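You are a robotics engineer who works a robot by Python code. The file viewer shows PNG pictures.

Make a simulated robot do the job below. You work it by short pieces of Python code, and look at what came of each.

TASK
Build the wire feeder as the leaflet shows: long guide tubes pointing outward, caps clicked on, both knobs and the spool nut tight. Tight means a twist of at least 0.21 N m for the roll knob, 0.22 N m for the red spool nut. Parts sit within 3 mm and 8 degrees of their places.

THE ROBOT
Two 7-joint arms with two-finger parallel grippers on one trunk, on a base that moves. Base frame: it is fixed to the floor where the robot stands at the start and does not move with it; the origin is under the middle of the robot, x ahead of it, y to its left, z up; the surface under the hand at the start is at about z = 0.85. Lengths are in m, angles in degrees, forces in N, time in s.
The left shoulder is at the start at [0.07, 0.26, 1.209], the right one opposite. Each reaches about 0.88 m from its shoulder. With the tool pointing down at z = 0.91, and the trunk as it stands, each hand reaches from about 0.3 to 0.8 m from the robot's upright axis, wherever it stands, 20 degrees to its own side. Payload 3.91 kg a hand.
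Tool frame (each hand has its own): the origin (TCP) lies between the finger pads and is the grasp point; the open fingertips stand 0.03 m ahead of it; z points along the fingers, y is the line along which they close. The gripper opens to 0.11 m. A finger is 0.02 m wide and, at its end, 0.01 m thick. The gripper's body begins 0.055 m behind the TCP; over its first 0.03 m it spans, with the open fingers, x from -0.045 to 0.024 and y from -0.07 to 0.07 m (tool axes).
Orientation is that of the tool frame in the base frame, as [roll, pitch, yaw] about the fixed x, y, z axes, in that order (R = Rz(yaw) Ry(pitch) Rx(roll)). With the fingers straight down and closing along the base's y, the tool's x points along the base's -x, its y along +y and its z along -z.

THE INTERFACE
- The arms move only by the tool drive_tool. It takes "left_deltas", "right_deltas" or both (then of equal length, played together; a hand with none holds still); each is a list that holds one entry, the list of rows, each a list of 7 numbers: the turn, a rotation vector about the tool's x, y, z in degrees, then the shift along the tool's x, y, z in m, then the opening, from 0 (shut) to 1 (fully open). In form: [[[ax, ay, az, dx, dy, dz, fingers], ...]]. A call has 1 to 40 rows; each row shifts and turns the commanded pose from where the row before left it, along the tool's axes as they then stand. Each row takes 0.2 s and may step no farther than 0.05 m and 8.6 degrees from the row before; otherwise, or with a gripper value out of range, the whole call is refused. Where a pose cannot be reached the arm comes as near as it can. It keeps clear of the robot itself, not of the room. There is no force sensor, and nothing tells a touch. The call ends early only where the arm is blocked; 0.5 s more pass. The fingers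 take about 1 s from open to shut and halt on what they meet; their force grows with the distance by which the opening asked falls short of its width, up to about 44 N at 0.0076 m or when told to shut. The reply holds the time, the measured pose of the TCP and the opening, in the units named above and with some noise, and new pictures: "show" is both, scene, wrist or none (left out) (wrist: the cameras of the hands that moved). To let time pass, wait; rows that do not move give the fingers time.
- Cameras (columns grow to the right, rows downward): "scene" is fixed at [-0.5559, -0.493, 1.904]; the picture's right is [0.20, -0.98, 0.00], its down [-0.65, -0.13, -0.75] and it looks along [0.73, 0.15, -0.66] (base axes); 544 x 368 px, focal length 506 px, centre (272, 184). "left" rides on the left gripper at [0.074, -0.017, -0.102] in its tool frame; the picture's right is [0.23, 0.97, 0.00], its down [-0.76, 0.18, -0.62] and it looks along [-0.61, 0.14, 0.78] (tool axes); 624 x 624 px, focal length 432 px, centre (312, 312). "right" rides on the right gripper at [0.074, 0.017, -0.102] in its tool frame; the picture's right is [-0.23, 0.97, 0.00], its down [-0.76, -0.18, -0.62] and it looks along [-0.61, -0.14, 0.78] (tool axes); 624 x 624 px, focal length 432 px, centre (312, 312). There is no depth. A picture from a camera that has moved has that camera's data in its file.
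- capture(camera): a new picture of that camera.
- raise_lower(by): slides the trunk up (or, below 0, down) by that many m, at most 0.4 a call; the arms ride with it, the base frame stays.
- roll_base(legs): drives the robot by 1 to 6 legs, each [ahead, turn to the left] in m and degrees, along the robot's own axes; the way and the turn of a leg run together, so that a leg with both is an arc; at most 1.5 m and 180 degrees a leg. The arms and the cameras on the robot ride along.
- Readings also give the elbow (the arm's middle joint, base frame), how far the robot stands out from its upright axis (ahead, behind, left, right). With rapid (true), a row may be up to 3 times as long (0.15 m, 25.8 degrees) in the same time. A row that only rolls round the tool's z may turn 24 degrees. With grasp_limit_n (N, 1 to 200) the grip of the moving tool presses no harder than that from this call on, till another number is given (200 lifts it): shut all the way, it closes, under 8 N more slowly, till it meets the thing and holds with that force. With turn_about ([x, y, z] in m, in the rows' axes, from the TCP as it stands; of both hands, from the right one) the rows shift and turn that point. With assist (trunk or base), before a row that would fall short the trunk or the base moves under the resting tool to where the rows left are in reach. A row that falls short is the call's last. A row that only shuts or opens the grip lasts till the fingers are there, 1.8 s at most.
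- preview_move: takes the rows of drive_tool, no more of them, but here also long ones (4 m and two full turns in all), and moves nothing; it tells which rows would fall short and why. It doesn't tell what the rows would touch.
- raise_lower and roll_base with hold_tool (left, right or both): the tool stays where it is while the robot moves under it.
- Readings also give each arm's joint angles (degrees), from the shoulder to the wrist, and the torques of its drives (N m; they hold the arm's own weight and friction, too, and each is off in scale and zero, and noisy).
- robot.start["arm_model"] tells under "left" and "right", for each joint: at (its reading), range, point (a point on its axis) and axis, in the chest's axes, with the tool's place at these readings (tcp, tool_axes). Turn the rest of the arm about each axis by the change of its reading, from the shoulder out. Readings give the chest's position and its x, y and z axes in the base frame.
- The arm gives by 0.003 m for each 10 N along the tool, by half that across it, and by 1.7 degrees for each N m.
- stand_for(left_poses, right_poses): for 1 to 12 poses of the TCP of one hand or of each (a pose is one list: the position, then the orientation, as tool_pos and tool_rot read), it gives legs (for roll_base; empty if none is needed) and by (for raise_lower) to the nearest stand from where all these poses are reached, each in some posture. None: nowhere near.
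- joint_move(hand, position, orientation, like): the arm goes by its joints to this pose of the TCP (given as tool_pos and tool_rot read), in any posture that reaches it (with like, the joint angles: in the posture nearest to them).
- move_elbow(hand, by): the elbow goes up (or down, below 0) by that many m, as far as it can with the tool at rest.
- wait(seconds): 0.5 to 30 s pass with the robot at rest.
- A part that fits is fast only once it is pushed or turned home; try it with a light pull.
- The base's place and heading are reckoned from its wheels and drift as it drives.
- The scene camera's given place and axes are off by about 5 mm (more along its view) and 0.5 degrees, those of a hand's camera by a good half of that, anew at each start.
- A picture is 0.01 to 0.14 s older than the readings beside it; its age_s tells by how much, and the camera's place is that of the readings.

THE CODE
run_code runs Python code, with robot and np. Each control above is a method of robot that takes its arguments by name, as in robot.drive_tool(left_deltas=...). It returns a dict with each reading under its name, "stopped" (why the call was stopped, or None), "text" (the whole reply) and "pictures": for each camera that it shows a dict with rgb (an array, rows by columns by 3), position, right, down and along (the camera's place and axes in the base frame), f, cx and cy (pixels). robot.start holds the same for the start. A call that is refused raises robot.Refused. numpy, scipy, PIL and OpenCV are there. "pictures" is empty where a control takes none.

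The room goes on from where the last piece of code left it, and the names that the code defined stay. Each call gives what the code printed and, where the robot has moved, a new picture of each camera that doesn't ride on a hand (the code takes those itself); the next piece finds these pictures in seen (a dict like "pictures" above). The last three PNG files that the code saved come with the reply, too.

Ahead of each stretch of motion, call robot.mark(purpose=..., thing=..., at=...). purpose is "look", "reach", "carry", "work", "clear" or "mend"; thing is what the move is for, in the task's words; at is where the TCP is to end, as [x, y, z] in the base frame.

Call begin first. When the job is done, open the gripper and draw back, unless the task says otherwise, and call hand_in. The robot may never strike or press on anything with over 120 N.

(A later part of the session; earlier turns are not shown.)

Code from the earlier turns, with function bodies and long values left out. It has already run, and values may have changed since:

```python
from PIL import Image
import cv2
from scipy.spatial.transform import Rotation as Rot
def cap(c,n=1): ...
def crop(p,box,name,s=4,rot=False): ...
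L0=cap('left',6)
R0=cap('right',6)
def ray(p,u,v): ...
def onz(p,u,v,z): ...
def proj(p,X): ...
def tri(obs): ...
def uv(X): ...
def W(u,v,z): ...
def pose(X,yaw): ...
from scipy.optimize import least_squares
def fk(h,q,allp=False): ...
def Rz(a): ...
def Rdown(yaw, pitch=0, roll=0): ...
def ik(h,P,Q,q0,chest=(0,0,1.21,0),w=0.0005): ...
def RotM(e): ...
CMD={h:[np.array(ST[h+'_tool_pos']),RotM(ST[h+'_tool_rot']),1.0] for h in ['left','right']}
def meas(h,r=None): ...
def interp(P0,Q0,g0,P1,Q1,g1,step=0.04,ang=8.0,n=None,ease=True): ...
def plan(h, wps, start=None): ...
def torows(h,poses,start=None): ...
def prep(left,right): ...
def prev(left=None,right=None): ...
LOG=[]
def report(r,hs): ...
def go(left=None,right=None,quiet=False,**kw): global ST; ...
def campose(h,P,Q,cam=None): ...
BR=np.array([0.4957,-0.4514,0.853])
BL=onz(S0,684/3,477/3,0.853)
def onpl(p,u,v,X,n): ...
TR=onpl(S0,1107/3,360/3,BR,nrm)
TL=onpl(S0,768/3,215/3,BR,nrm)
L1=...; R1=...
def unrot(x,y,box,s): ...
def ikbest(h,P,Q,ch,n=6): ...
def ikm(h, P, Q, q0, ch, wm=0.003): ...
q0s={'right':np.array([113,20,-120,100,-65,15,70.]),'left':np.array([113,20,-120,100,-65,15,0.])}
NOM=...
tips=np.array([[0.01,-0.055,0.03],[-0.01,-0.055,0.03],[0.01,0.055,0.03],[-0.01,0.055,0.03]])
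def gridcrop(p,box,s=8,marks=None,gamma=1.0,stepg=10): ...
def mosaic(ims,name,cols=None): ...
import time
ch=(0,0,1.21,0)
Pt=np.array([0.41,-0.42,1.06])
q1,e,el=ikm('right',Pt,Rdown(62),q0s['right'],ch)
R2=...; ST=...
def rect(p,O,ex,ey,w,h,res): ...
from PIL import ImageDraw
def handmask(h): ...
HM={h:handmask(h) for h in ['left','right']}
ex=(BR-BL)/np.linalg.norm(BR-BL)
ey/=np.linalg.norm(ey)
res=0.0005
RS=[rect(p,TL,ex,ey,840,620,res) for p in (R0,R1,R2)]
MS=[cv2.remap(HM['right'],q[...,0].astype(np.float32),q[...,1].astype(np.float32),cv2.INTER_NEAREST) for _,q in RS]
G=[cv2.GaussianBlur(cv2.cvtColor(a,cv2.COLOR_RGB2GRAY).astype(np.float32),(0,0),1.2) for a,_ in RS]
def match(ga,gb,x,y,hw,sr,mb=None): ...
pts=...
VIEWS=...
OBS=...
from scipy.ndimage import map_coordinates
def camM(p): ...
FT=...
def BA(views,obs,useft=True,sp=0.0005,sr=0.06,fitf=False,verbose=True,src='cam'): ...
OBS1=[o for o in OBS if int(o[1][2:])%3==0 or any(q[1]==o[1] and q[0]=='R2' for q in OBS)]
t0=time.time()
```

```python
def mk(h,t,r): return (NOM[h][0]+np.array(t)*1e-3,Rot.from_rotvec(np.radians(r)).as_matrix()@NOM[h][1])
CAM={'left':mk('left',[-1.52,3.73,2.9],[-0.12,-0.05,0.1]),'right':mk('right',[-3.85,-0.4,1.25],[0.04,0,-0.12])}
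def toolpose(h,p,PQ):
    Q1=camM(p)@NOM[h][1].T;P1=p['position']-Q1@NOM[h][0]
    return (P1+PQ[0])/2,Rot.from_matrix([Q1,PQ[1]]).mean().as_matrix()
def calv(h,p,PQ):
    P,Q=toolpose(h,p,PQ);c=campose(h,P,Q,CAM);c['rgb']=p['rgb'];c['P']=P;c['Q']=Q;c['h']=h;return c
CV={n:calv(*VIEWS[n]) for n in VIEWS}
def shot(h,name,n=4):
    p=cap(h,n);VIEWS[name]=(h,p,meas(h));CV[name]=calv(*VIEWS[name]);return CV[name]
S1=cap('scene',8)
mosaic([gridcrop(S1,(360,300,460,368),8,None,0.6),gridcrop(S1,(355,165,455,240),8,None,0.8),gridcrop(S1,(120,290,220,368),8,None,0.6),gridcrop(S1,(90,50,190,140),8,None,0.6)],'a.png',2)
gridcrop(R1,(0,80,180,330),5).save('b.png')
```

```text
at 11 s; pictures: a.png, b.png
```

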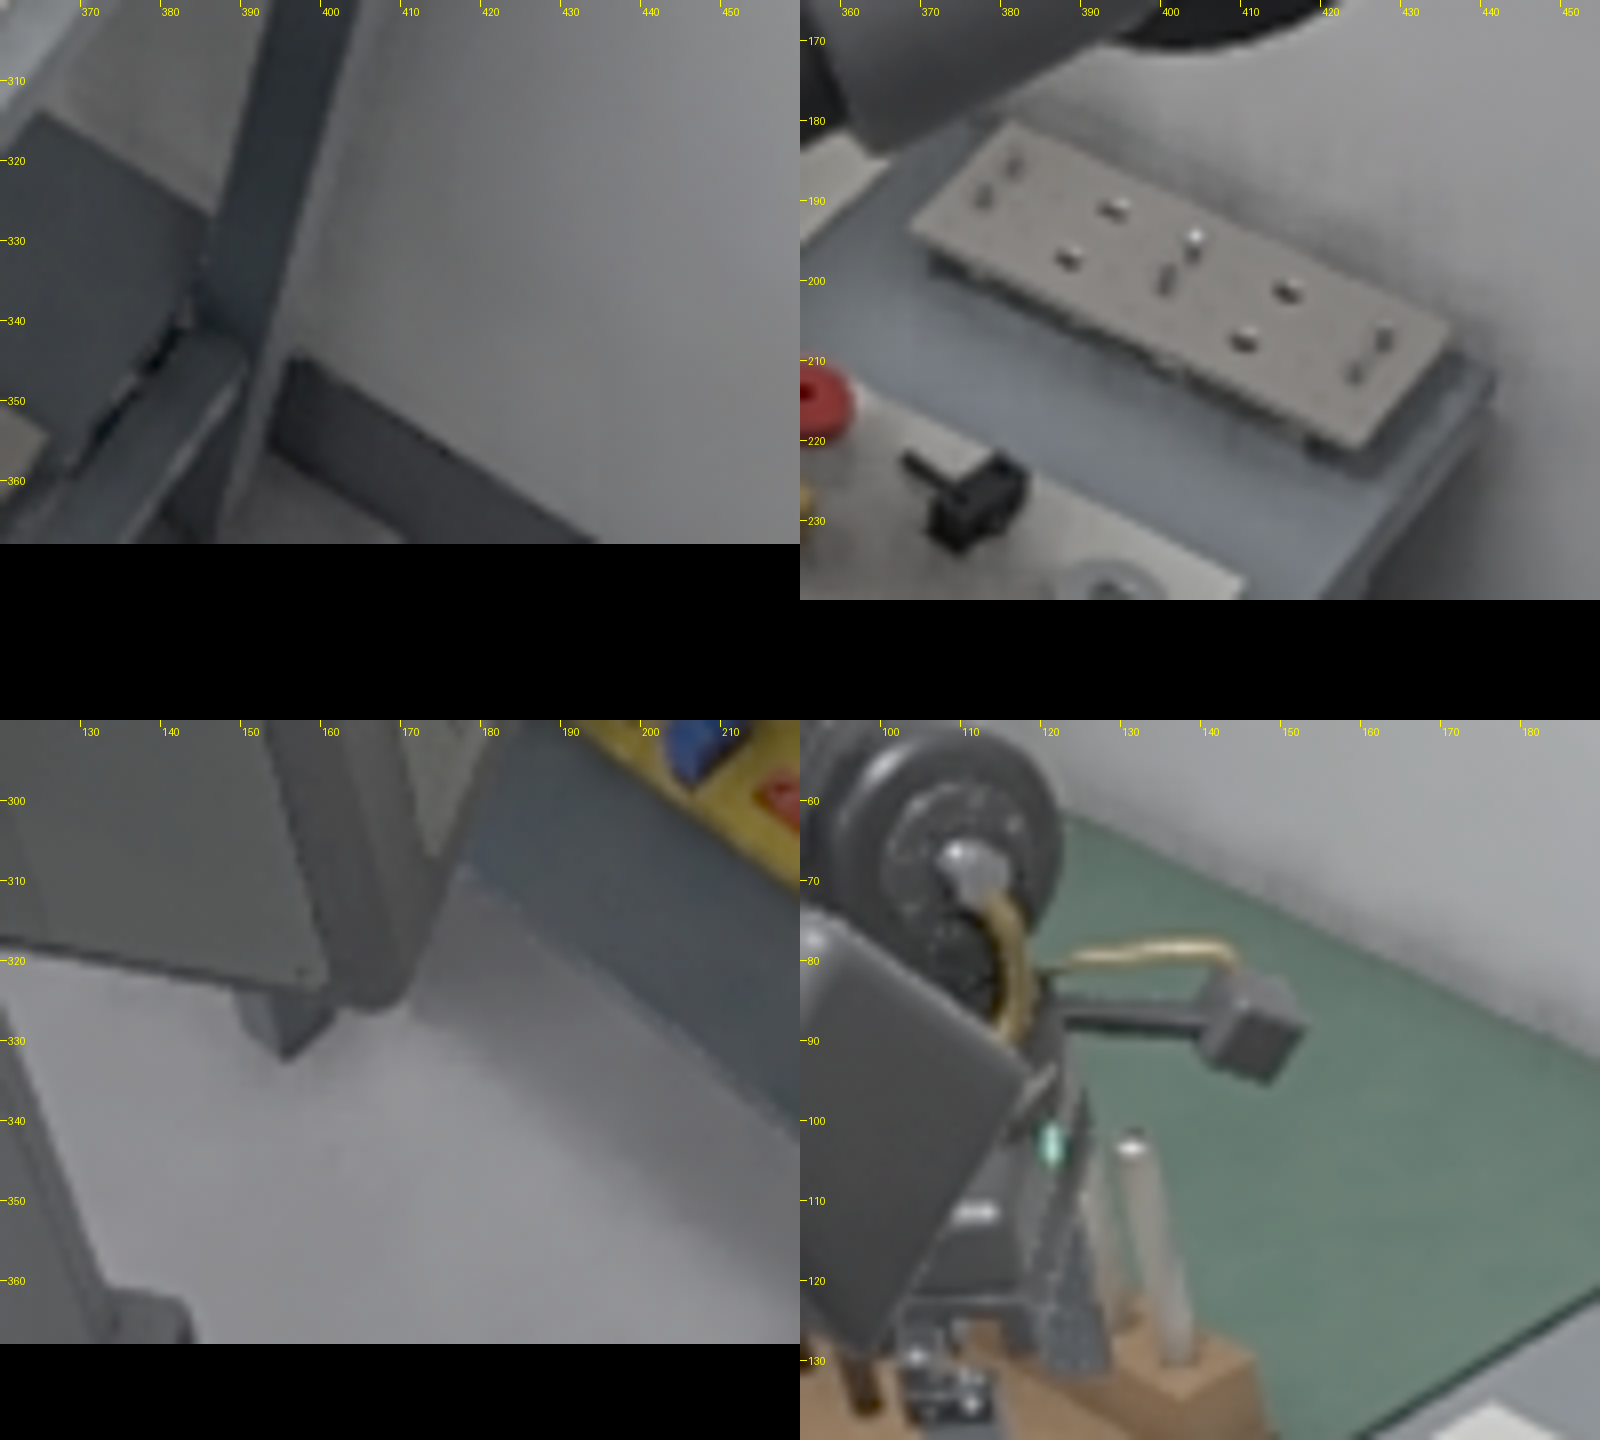

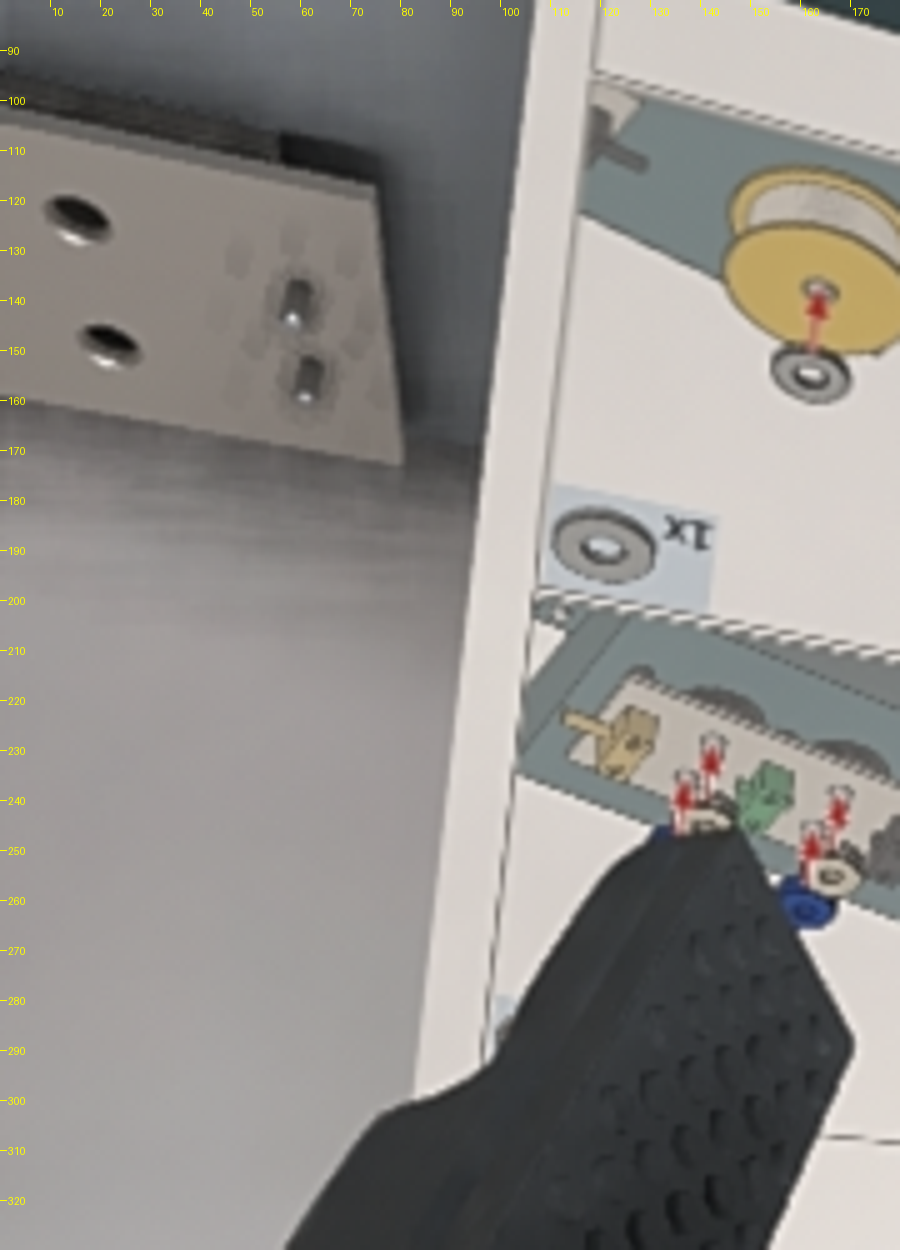

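```python
def fitcircle(p,X0,r0,w=0.0015,arc=(0,360),sign=0,n=72,it=2,fixr=False,chan=None,minq=0.3,ret=False):
    img=p['rgb'].astype(float);X=np.array(X0,float);r=r0
    if chan is not None: img=(img@np.array(chan,float))[...,None]
    for k in range(it):
        an=np.radians(np.linspace(arc[0],arc[1],n,endpoint=False));D=np.c_[np.cos(an),np.sin(an),0*an]
        ww=w if k==0 else min(w,max(w*0.5,0.0007));rs=r+np.linspace(-ww,ww,41)
        q=proj(p,X+D[:,None]*rs[None,:,None])
        s=np.stack([map_coordinates(img[...,c],[q[...,1]-.5,q[...,0]-.5],order=3,mode='nearest') for c in range(img.shape[2])],-1)
        g=np.gradient(s,axis=1)
        g=np.linalg.norm(g,axis=2) if sign==0 else sign*g.sum(2)
        j=g.argmax(1);gm=g.max(1);ok=(j>0)&(j<40)
        if 'h' in p and p.get('mask',False): ok&=HM[p['h']][np.clip(q[:,20,1].astype(int),0,623),np.clip(q[:,20,0].astype(int),0,623)]>0
        ok&=(q[:,20].min(1)>1)&(q[:,20].max(1)<623)
        ok&=gm>minq*np.median(gm[ok])
        jj=np.clip(j,1,39);ar=np.arange(n);a,b,c=g[ar,jj-1],g[ar,jj],g[ar,jj+1]
        re=rs[jj]+0.5*(a-c)/(a-2*b+c-1e-9)*(rs[1]-rs[0])
        E=(X+D*re[:,None])[ok]
        f=lambda x:(np.hypot(E[:,0]-x[0],E[:,1]-x[1])-(r0 if fixr else x[2]))*1e3
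        so=least_squares(f,[X[0],X[1],r],loss='cauchy',f_scale=0.12,x_scale=1e-3)
        X[:2]=so.x[:2];r=r0 if fixr else so.x[2]
    return dict(X=X,r=r,uv=proj(p,X),E=proj(p,E),mad=np.median(np.abs(so.fun)),n=int(ok.sum()))
K={}
K['pl_nl']=tri([(CV['R0'],220-310/5,290-328/5),(CV['R1'],75.3,119.5)])
K['matR']=tri([(CV['R0'],220-185/5,290-617/5),(CV['R2'],*unrot(1285,705,(0,0,624,450),2.4))])
K['lfBR']=tri([(CV['R0'],220-55/5,290-923/5),(CV['R2'],*unrot(1033,691,(0,0,624,450),2.4))])
K['matL']=tri([(CV['L0'],181,330.5),(CV['R1'],*unrot(118,910,(60,0,560,380),3.4))])
K['matL2']=tri([(CV['L0'],310.5,189),(CV['L1'],*unrot(987,900,(0,0,624,450),2.2))])
K['matL3']=tri([(CV['L0'],418,280),(CV['L1'],*unrot(1292,625,(0,0,624,450),2.2))])
for k,v in K.items(): print(k,v[0],uv(v[0]),v[1])
pn=K['pl_nl'][0]
print('plate far-left',uv(onz(CV['R1'],80.8,173,pn[2])))
leg=onz(CV['L0'],710/2,215/2,0)
P3=np.array([pn,K['matR'][0],K['lfBR'][0],K['matL'][0],onz(CV['R1'],80.8,173,pn[2])]);P2=np.array([(368.6,192.8),(1051/3,621/3),(992/3,651/3),(652/3,472/3),(381,180)])
def adj(p,x):
    Rr=Rot.from_rotvec(np.radians(x[3:])).as_matrix();c=dict(p);c['position']=p['position']+x[:3]*1e-3
    for k in ['right','down','along']: c[k]=Rr@p[k]
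    return c
s=least_squares(lambda x:np.r_[((proj(adj(S1,x),P3)-P2)/0.5).ravel(),x/[6,6,6,.5,.5,.5]],np.zeros(6));print(s.x,s.fun[:10].round(1));SC=adj(S1,s.x)
print('leg L0',uv(leg),'scene',uv(onz(SC,156,332.8,0)),uv(onz(SC,162,327,0)))
print('baseboard foot',uv(onz(SC,395,357.5,0)),uv(onz(SC,410,367,0)))
for z in [0.07,0.08,0.1]: print('top',z,uv(onz(SC,400,345.8,z)),uv(onz(SC,433,366.8,z)))
print('table corner',uv(onz(SC,442,211.5,0.85)),'plate',[uv(onz(SC,*q,pn[2])) for q in [(424.5,220.5),(436.3,205.5)]])
```

```text
pl_nl [ 0.6032 -0.5488  0.8686] [ 0.7902 -0.2014  0.8686] [array([ 0.5, -0. ]), array([-0.7,  0. ])]
matR [ 0.5496 -0.4981  0.8545] [ 0.7191 -0.1817  0.8545] [array([ 0.1, -0.2]), array([-0.4, -0. ])]
lfBR [ 0.497  -0.4468  0.8546] [ 0.6486 -0.1612  0.8546] [array([ 0. , -0.1]), array([-0.2,  0. ])]
matL [ 0.7034 -0.047   0.8553] [0.6431 0.2888 0.8553] [array([ 0.1, -0.3]), array([0. , 0.4])]
matL2 [0.4436 0.0946 0.8515] [0.3473 0.2918 0.8515] [array([0.3, 0.4]), array([ 0.5, -0.4])]
matL3 [0.5358 0.2682 0.8564] [0.3472 0.4884 0.8564] [array([0.3, 0.6]), array([ 0.7, -0.4])]
plate far-left [ 0.8675 -0.2006  0.8686]
[ 2.2974  3.3246 -1.2769  0.4924  0.075  -0.1948] [-0.1  1.  -1.  -0.7 -0.  -0.5  0.4  0.1  0.7  0.1]
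leg L0 [0.3468 0.4593 0.    ] scene [0.3445 0.4601 0.    ] [0.3796 0.4616 0.    ]
baseboard foot [ 0.8821 -0.3888  0.    ] [ 0.883 -0.456  0.   ]
top 0.07 [ 0.898  -0.3906  0.07  ] [ 0.8975 -0.5334  0.07  ]
top 0.08 [ 0.8917 -0.3922  0.08  ] [ 0.8912 -0.5343  0.08  ]
top 0.1 [ 0.8791 -0.3955  0.1   ] [ 0.8786 -0.536   0.1   ]
table corner [ 0.8753 -0.4025  0.85  ] plate [array([ 0.7904, -0.3848,  0.8686]), array([ 0.8682, -0.3837,  0.8686])]
at 11 s; pictures: none, as the robot has not moved
```

```python
def sync(r):
    global ST
    ST=r
    for h in CMD: CMD[h][0],CMD[h][1]=meas(h,r)
def basemove(legs):
    global ST
    c0=np.array(ST['robot x, y, heading']);z0=ST['chest position'][2]
    r=robot.roll_base(legs=legs);c1=np.array(r['robot x, y, heading']);ST=r
    Rr=Rz(c1[2]-c0[2])
    for h in CMD:
        CMD[h][0]=Rr@(CMD[h][0]-[c0[0],c0[1],0])+[c1[0],c1[1],0];CMD[h][1]=Rr@CMD[h][1]
    print(c1,r['stopped']);report(r,['left','right']);return r
robot.mark(purpose='reach',thing='the plate',at=W(0.816,-0.293,0.888).tolist())
r=basemove([[0.06,0]])
wr=[dict(P=W(0.66,-0.27,1.03),ease=False),dict(P=W(0.74,-0.30,1.0),ease=False),dict(P=W(0.79,-0.30,0.975),step=0.025)]
r=prev(None,wr)
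if 'every row' in r['text']:
    go(None,wr);c=shot('right','R3');gridcrop(c,(0,0,624,420),2.4,stepg=50).save('a.png')
```

```text
[ 0.0602 -0.0031 -0.    ] None
left P [0.3888 0.0593 1.2006] err mm [2.  0.5 0.6] rot err [ 0.05 -0.19  0.  ] w 0.1102 
   q [138.6, 12.7, -90.7, 124.3, -67.0, 43.8, -44.4] tq [16.8, 1.55, 4.32, -4.71, -0.08, -0.07, 0.05]
right P [ 0.4683 -0.4197  1.0606] err mm [1.5 1.5 0.6] rot err [-0.01 -0.22 -0.  ] w 0.1099 
   q [138.7, 59.1, -132.4, 123.4, -78.5, 19.7, 85.3] tq [12.76, -8.36, 4.4, -2.48, -0.01, 0.3, 0.22]
t 12.7 stopped None chest [0.0577, -0.0005, 1.2093]
11 rows: every row is in reach
right P [ 0.5601 -0.6339  0.9756] err mm [3.4 1.9 0.6] rot err [0.18 0.13 0.  ] w 0.1099 
   q [117.5, 58.8, -138.3, 67.1, -72.7, 22.2, 33.7] tq [16.45, -7.63, 3.72, -2.22, 0.03, 0.38, 0.21]
t 15.2 stopped None chest [0.0609, -0.0011, 1.2131]
at 15 s; pictures: scene, a.png
```

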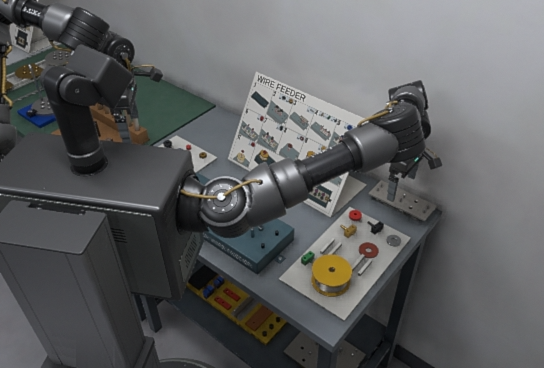

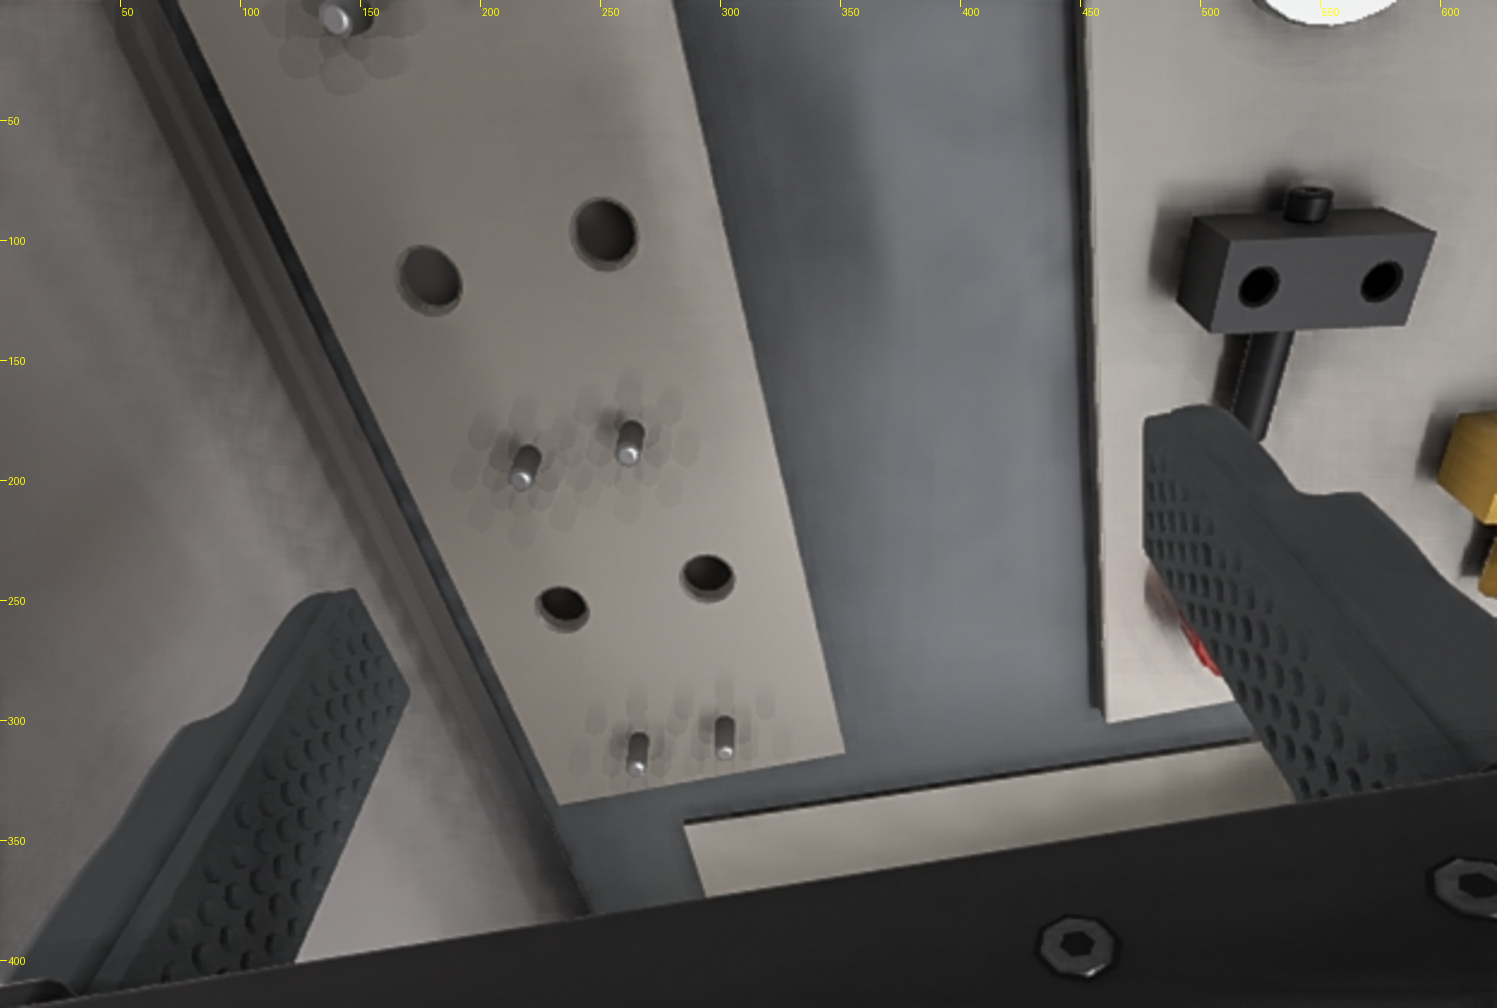

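```python
c=CV['R3'];zp=0.8686
print('tool',uv(c['P']))
H={}
for n,q in dict(nR=(252,97),fR=(179,116.5),nL=(295,241),fL=(234.5,253.5)).items():
    f=fitcircle(c,onz(c,*q,zp),0.0053,0.0012,sign=1);H[n]=f;print(n,uv(f['X']),round(f['r']*2e3,2),round(f['mad'],3),f['n'])
for n,q in dict(nl=(352.3,313.5),fl=(232.7,335),ne=(280.5,0),fe=(73.5,0)).items(): print(n,uv(onz(c,*q,zp)))
print('mat corner',uv(onz(c,461,300.5,0.8545)))
for n,q in dict(t1=(246,379),t2=(65,0),t3=(150,185)).items(): print(n,uv(onz(c,*q,0.852)))
mosaic([gridcrop(c,(150,70,290,210),6,[H['nR']['E'],H['fR']['E']]),gridcrop(c,(210,210,360,350),6,[H['nL']['E'],H['fL']['E']])],'a.png')
gridcrop(c,(0,0,300,400),4,None,0.7,50).save('b.png')
```

```text
tool [ 0.7926 -0.297   0.9754]
nR [ 0.8114 -0.3288  0.8686] 10.85 0.082 67
fR [ 0.8452 -0.329   0.8686] 10.47 0.14 55
nL [ 0.811  -0.255   0.8686] 12.46 0.061 68
fL [ 0.8453 -0.2554  0.8686] 11.05 0.049 44
nl [ 0.7889 -0.1983  0.8686]
fl [ 0.8666 -0.1983  0.8686]
ne [ 0.7898 -0.3595  0.8686]
fe [ 0.8683 -0.3776  0.8686]
mat corner [ 0.7199 -0.1816  0.8545]
t1 [ 0.879  -0.1403  0.852 ]
t2 [ 0.8791 -0.3792  0.852 ]
t3 [ 0.8808 -0.2969  0.852 ]
at 15 s; pictures: a.png, b.png
```

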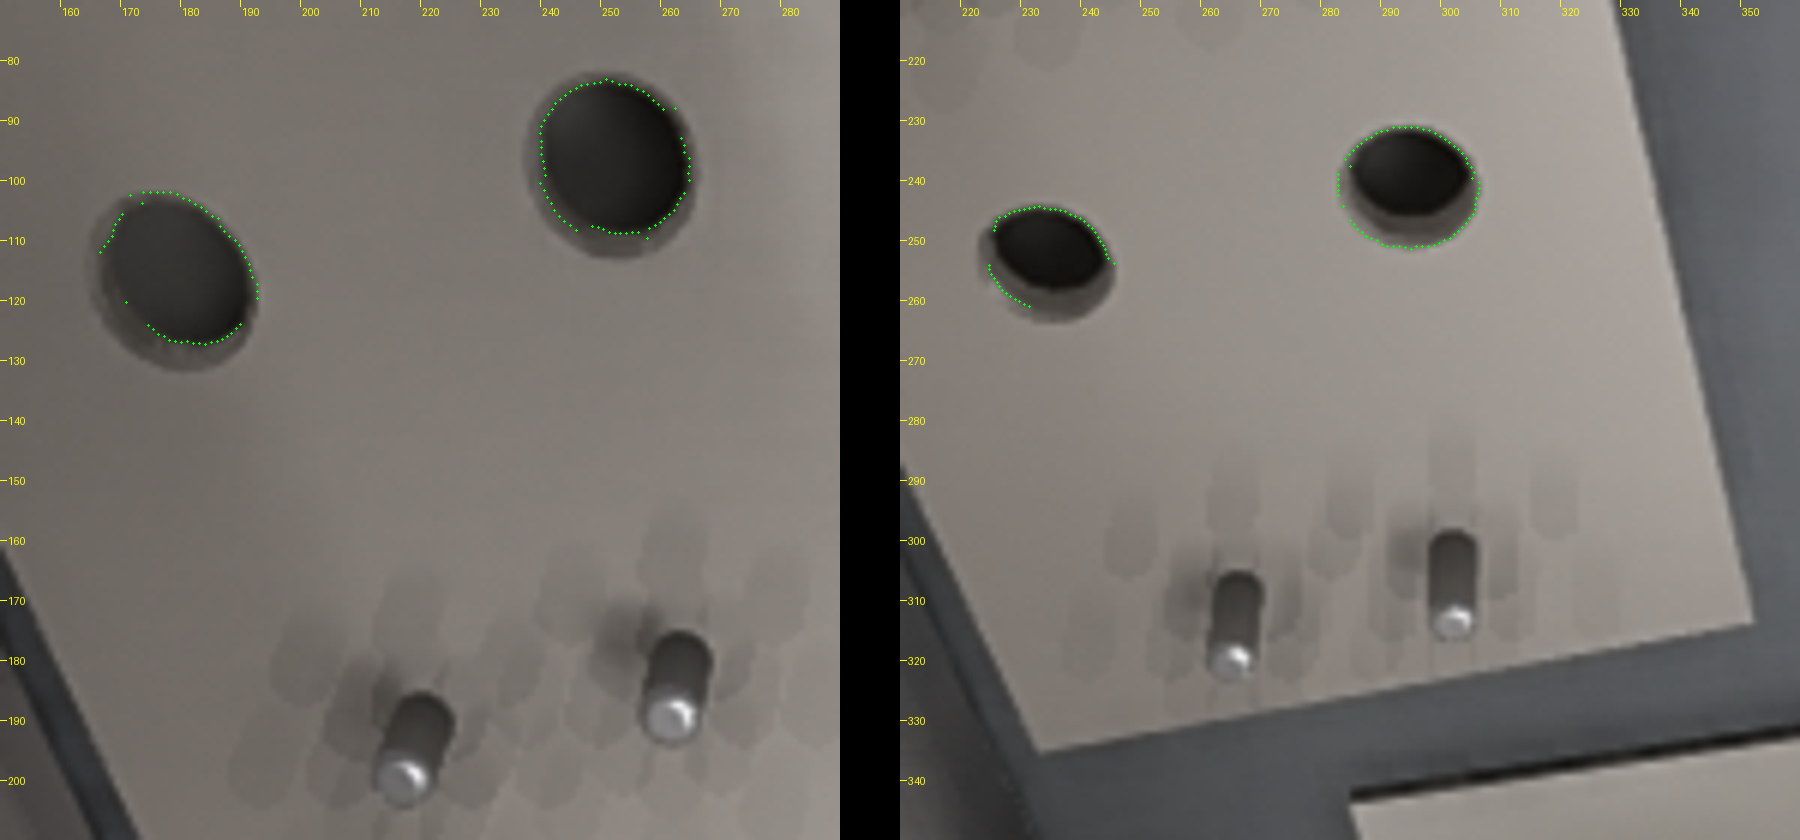

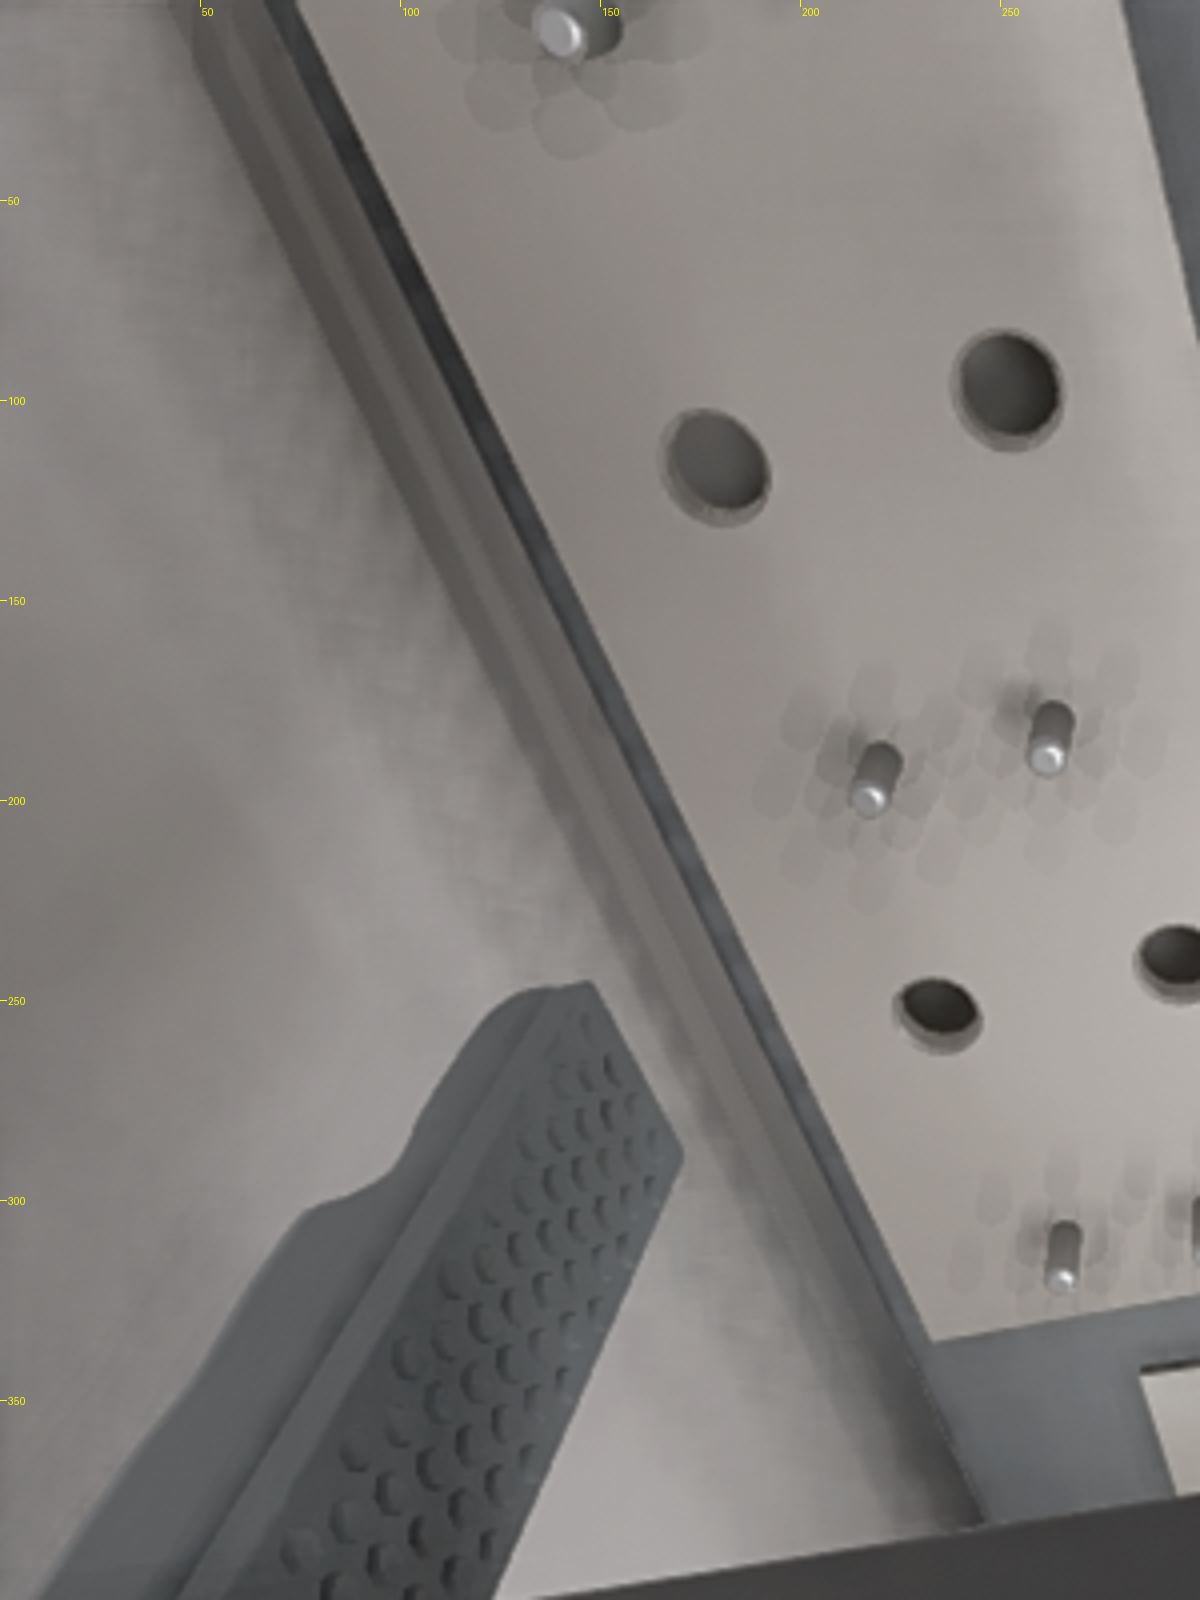

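```python
def rebase(h,c,k=1.0):
    # make my book-kept command agree with the measured pose (rows are relative anyway)
    CMD[h][0]=CMD[h][0]+k*(c['P']-CMD[h][0])
rebase('right',c)
wr=[dict(P=W(0.810,-0.293,0.945),step=0.025,ease=False),dict(P=W(0.815,-0.292,0.915),step=0.015)]
r=prev(None,wr+[dict(P=W(0.815,-0.292,0.888))])
if 'every row' in r['text']:
    go(None,wr);c=shot('right','R4');print(uv(c['P']));gridcrop(c,(0,0,624,420),2.4,stepg=50).save('a.png')
```

```text
7 rows: every row is in reach
right P [ 0.5823 -0.6408  0.9148] err mm [-0.2 -0.4 -0.2] rot err [0.05 0.09 0.  ] w 0.1099 
   q [103.5, 55.5, -131.3, 56.2, -68.4, 22.7, 30.3] tq [18.2, -3.58, 2.96, -2.86, -0.09, 0.47, 0.2]
t 16.8 stopped None chest [0.061, 0.0002, 1.2085]
[ 0.8157 -0.292   0.9152]
at 17 s; pictures: scene, a.png
```

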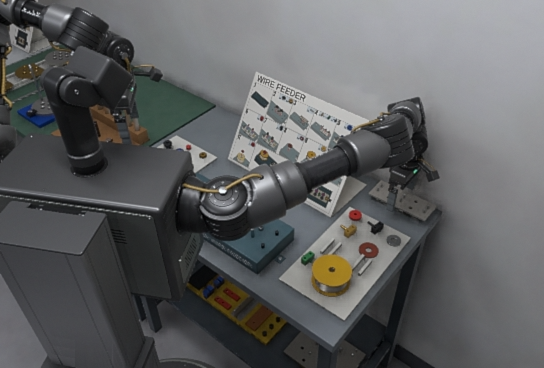

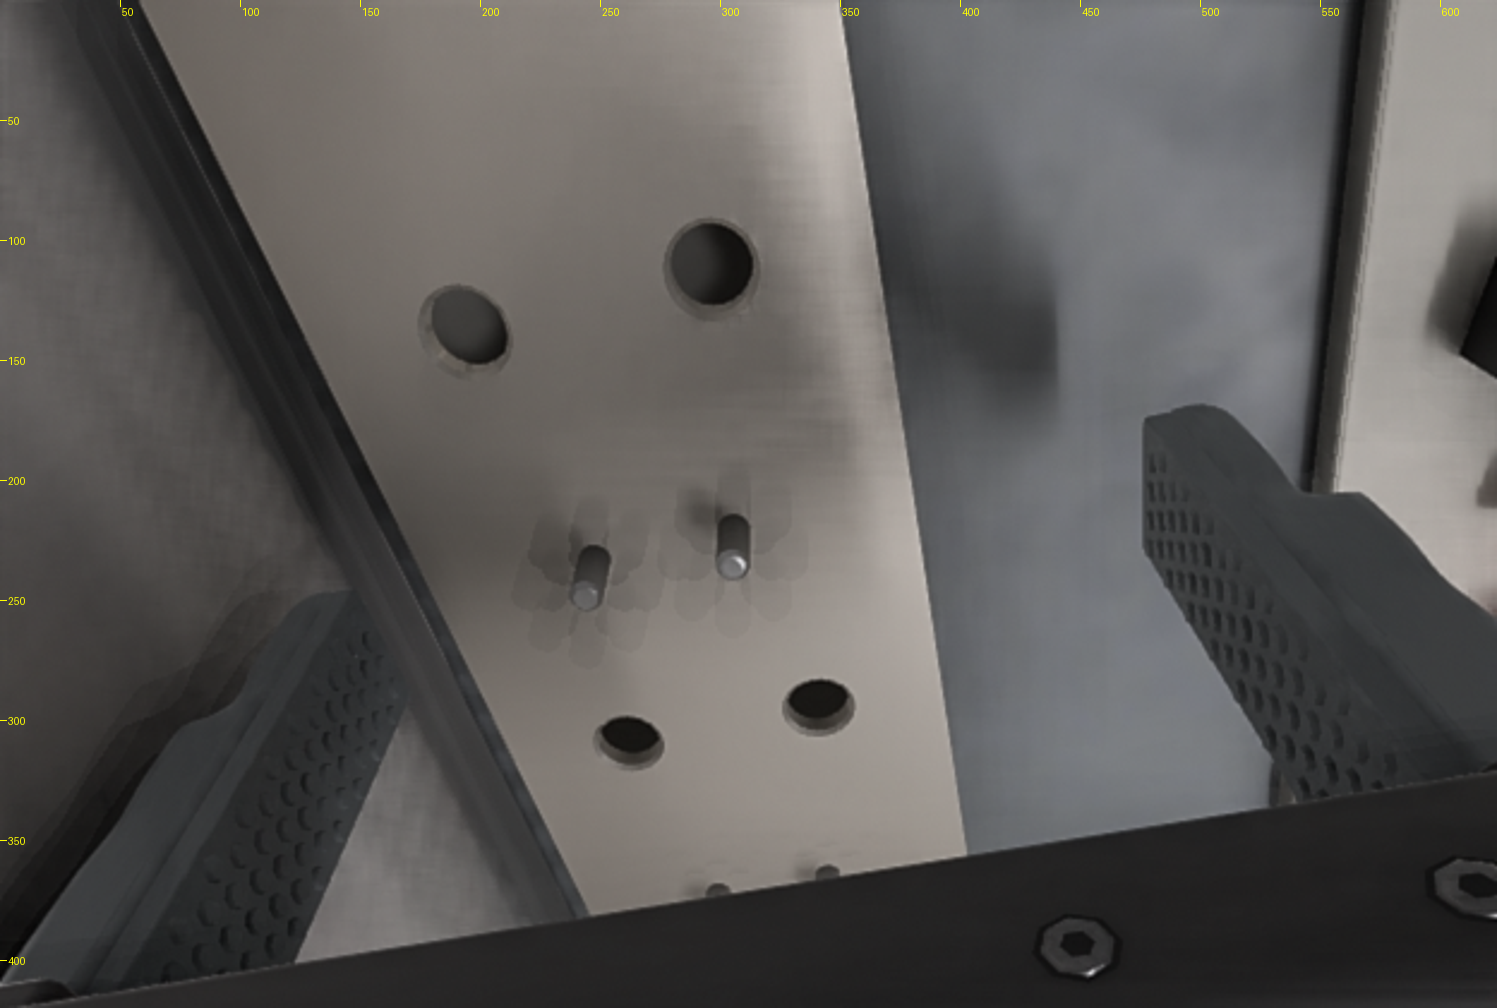

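```python
H3={};H4={}
for n,q,q3 in [('nR',(296.5,112),(252,97.3)),('fR',(194,137.5),(178.8,116.8)),('nL',(341,294.5),(295,241)),('fL',(262,309.5),(234.5,254))]:
    f=fitcircle(c,onz(c,*q,zp),0.0062,0.0005,it=1,sign=1);f3=fitcircle(CV['R3'],onz(CV['R3'],*q3,zp),0.0062,0.0005,it=1,sign=1)
    X,e=tri([(c,*f['uv']),(CV['R3'],*f3['uv'])]);H4[n]=f;H3[n]=f3
    print(n,uv(f['X']),round(f['r']*2e3,2),f['n'],uv(f3['X']),round(f3['r']*2e3,2),'tri',uv(X),e)
for n,q in dict(n1=(350.5,0),n2=(403,356),f1=(58.5,0),f2=(246,381),f3=(174,238)).items(): print(n,uv(onz(c,*q,zp)))
print('far finger face u',uv(c['P']+c['Q']@np.array([0,-0.055,0.03])))
```

```text
nR [ 0.8118 -0.3273  0.8686] 12.87 44 [ 0.8115 -0.3286  0.8686] 12.73 tri [ 0.8112 -0.3287  0.8724] [array([ 0.5, -2.1]), array([-0.3,  1.5])]
fR [ 0.847  -0.3276  0.8686] 12.07 39 [ 0.8462 -0.3284  0.8686] 12.7 tri [ 0.8427 -0.3304  0.8802] [array([ 1.2, -0.8]), array([-0.9,  0.6])]
nL [ 0.8113 -0.2531  0.8686] 12.64 59 [ 0.811  -0.255   0.8686] 12.47 tri [ 0.8103 -0.2584  0.8754] [array([ 0.9, -0.8]), array([-0.7,  0.6])]
fL [ 0.8463 -0.253   0.8686] 12.67 56 [ 0.8457 -0.2547  0.8686] 12.46 tri [ 0.8434 -0.2589  0.8764] [array([ 0.8, -0.4]), array([-0.6,  0.3])]
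n1 [ 0.7901 -0.3523  0.8686]
n2 [ 0.7894 -0.2113  0.8686]
f1 [ 0.8687 -0.3705  0.8686]
f2 [ 0.8674 -0.2116  0.8686]
f3 [ 0.8687 -0.2945  0.8686]
far finger face u [ 0.8707 -0.2919  0.8852]
at 17 s; pictures: none, as the robot has not moved
```

```python
go(None,[dict(P=CMD['right'][0]+[0,0,-0.026],step=0.012)])
c=shot('right','R5',2)
if abs(c['P'][2]-0.889)<0.0015:
    go(None,[dict(g=0.70,n=6,ease=False),dict(g=0.5,n=2),dict(n=1)])
    c=shot('right','R6');print(uv(c['P']))
mosaic([gridcrop(CV['R5'],(0,0,624,420),1.4,stepg=50),gridcrop(c,(0,0,624,420),1.4,stepg=50)],'a.png')
```

```text
right P [ 0.5835 -0.6396  0.888 ] err mm [ 1.   0.8 -1. ] rot err [0.14 0.04 0.  ] w 0.1099 
   q [98.1, 55.5, -127.0, 54.4, -67.1, 21.0, 29.7] tq [17.56, -2.46, 2.89, -2.55, -0.01, 0.44, 0.2]
t 18.1 stopped None chest [0.0611, -0.0001, 1.2096]
right P [ 0.5837 -0.6395  0.8882] err mm [ 1.2  0.9 -0.8] rot err [0.14 0.04 0.  ] w 0.0755 
   q [98.1, 55.4, -127.0, 54.1, -67.2, 21.1, 29.6] tq [18.59, -1.23, 2.94, -2.32, -0.11, 0.33, 0.15]
t 21.4 stopped None chest [0.061, -0.0, 1.2096]
[ 0.816  -0.2916  0.8887]
at 21 s; pictures: scene, a.png
```

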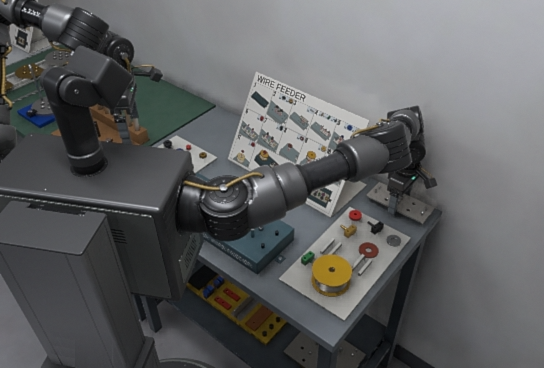

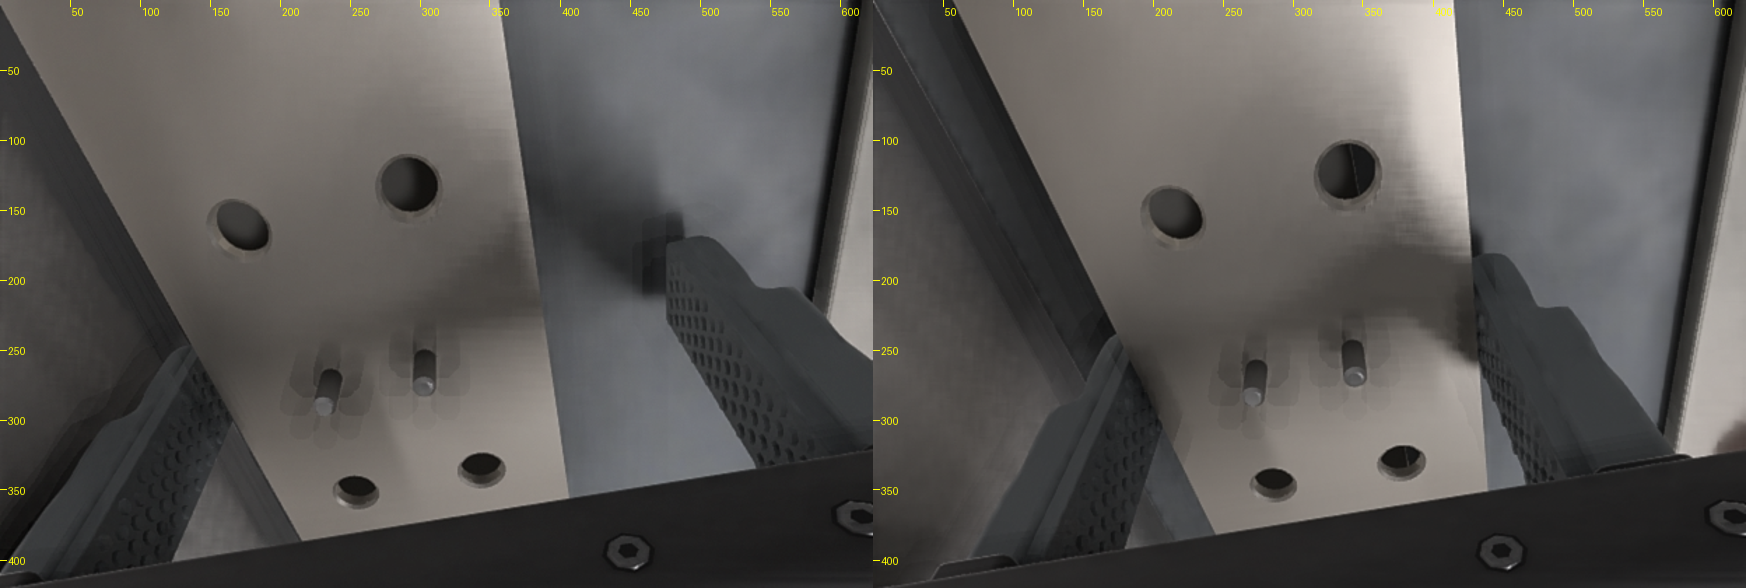

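```python
robot.mark(purpose='carry',thing='the plate',at=W(0.60,-0.31,1.0).tolist())
wr=[dict(P=W(0.811,-0.293,0.905),step=0.01),dict(P=W(0.785,-0.30,0.945),step=0.025,ease=False),dict(P=W(0.70,-0.305,0.985),step=0.035,ease=False),dict(P=W(0.60,-0.305,1.0),step=0.035)]
r=prev(None,wr)
if 'every row' in r['text']:
    go(None,wr);c=shot('right','R7');gridcrop(c,(0,0,624,420),2.4,stepg=50).save('a.png')
    S2=cap('scene',4);gridcrop(S2,(300,130,460,310),6).save('b.png')
```

```text
11 rows: right hand would fall short: row 9, 10, 11 (row 9: joint 3, 5 at its end (1 is at the shoulder); short by 0.013 m and 0.0 degrees; another posture of the arm reaches the last pose; with assist the robot looks for a place from which the rows are in reach)
at 21 s; pictures: scene
```

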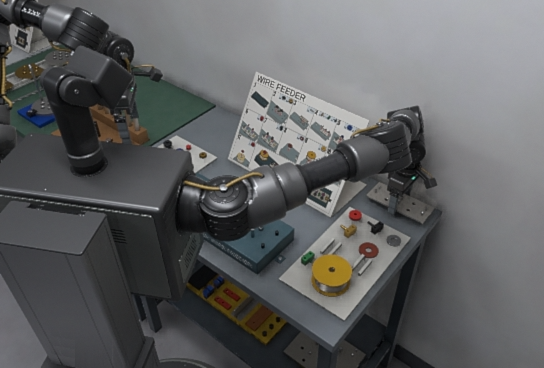

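```python
wr=[dict(P=W(0.811,-0.293,0.905),step=0.01),dict(P=W(0.785,-0.30,0.94),step=0.025,ease=False),dict(P=W(0.72,-0.30,0.965),step=0.035,ease=False),dict(P=W(0.65,-0.295,0.975),step=0.03)]
r=prev(None,wr)
if 'every row' in r['text']:
    go(None,wr);c=shot('right','R7');gridcrop(c,(0,0,624,420),2.4,stepg=50).save('a.png')
    S2=cap('scene',4);gridcrop(S2,(300,130,460,310),6).save('b.png')
```

```text
10 rows: every row is in reach
right P [ 0.4339 -0.5675  0.9735] err mm [-1.5 -1.9 -1.5] rot err [0.18 0.13 0.  ] w 0.0755 
   q [138.1, 79.3, -141.2, 108.3, -84.0, 6.5, 53.6] tq [9.91, -13.83, 6.03, -1.47, -0.01, 0.55, 0.1]
t 24.0 stopped None chest [0.0621, -0.0001, 1.2124]
at 24 s; pictures: scene, a.png, b.png
```

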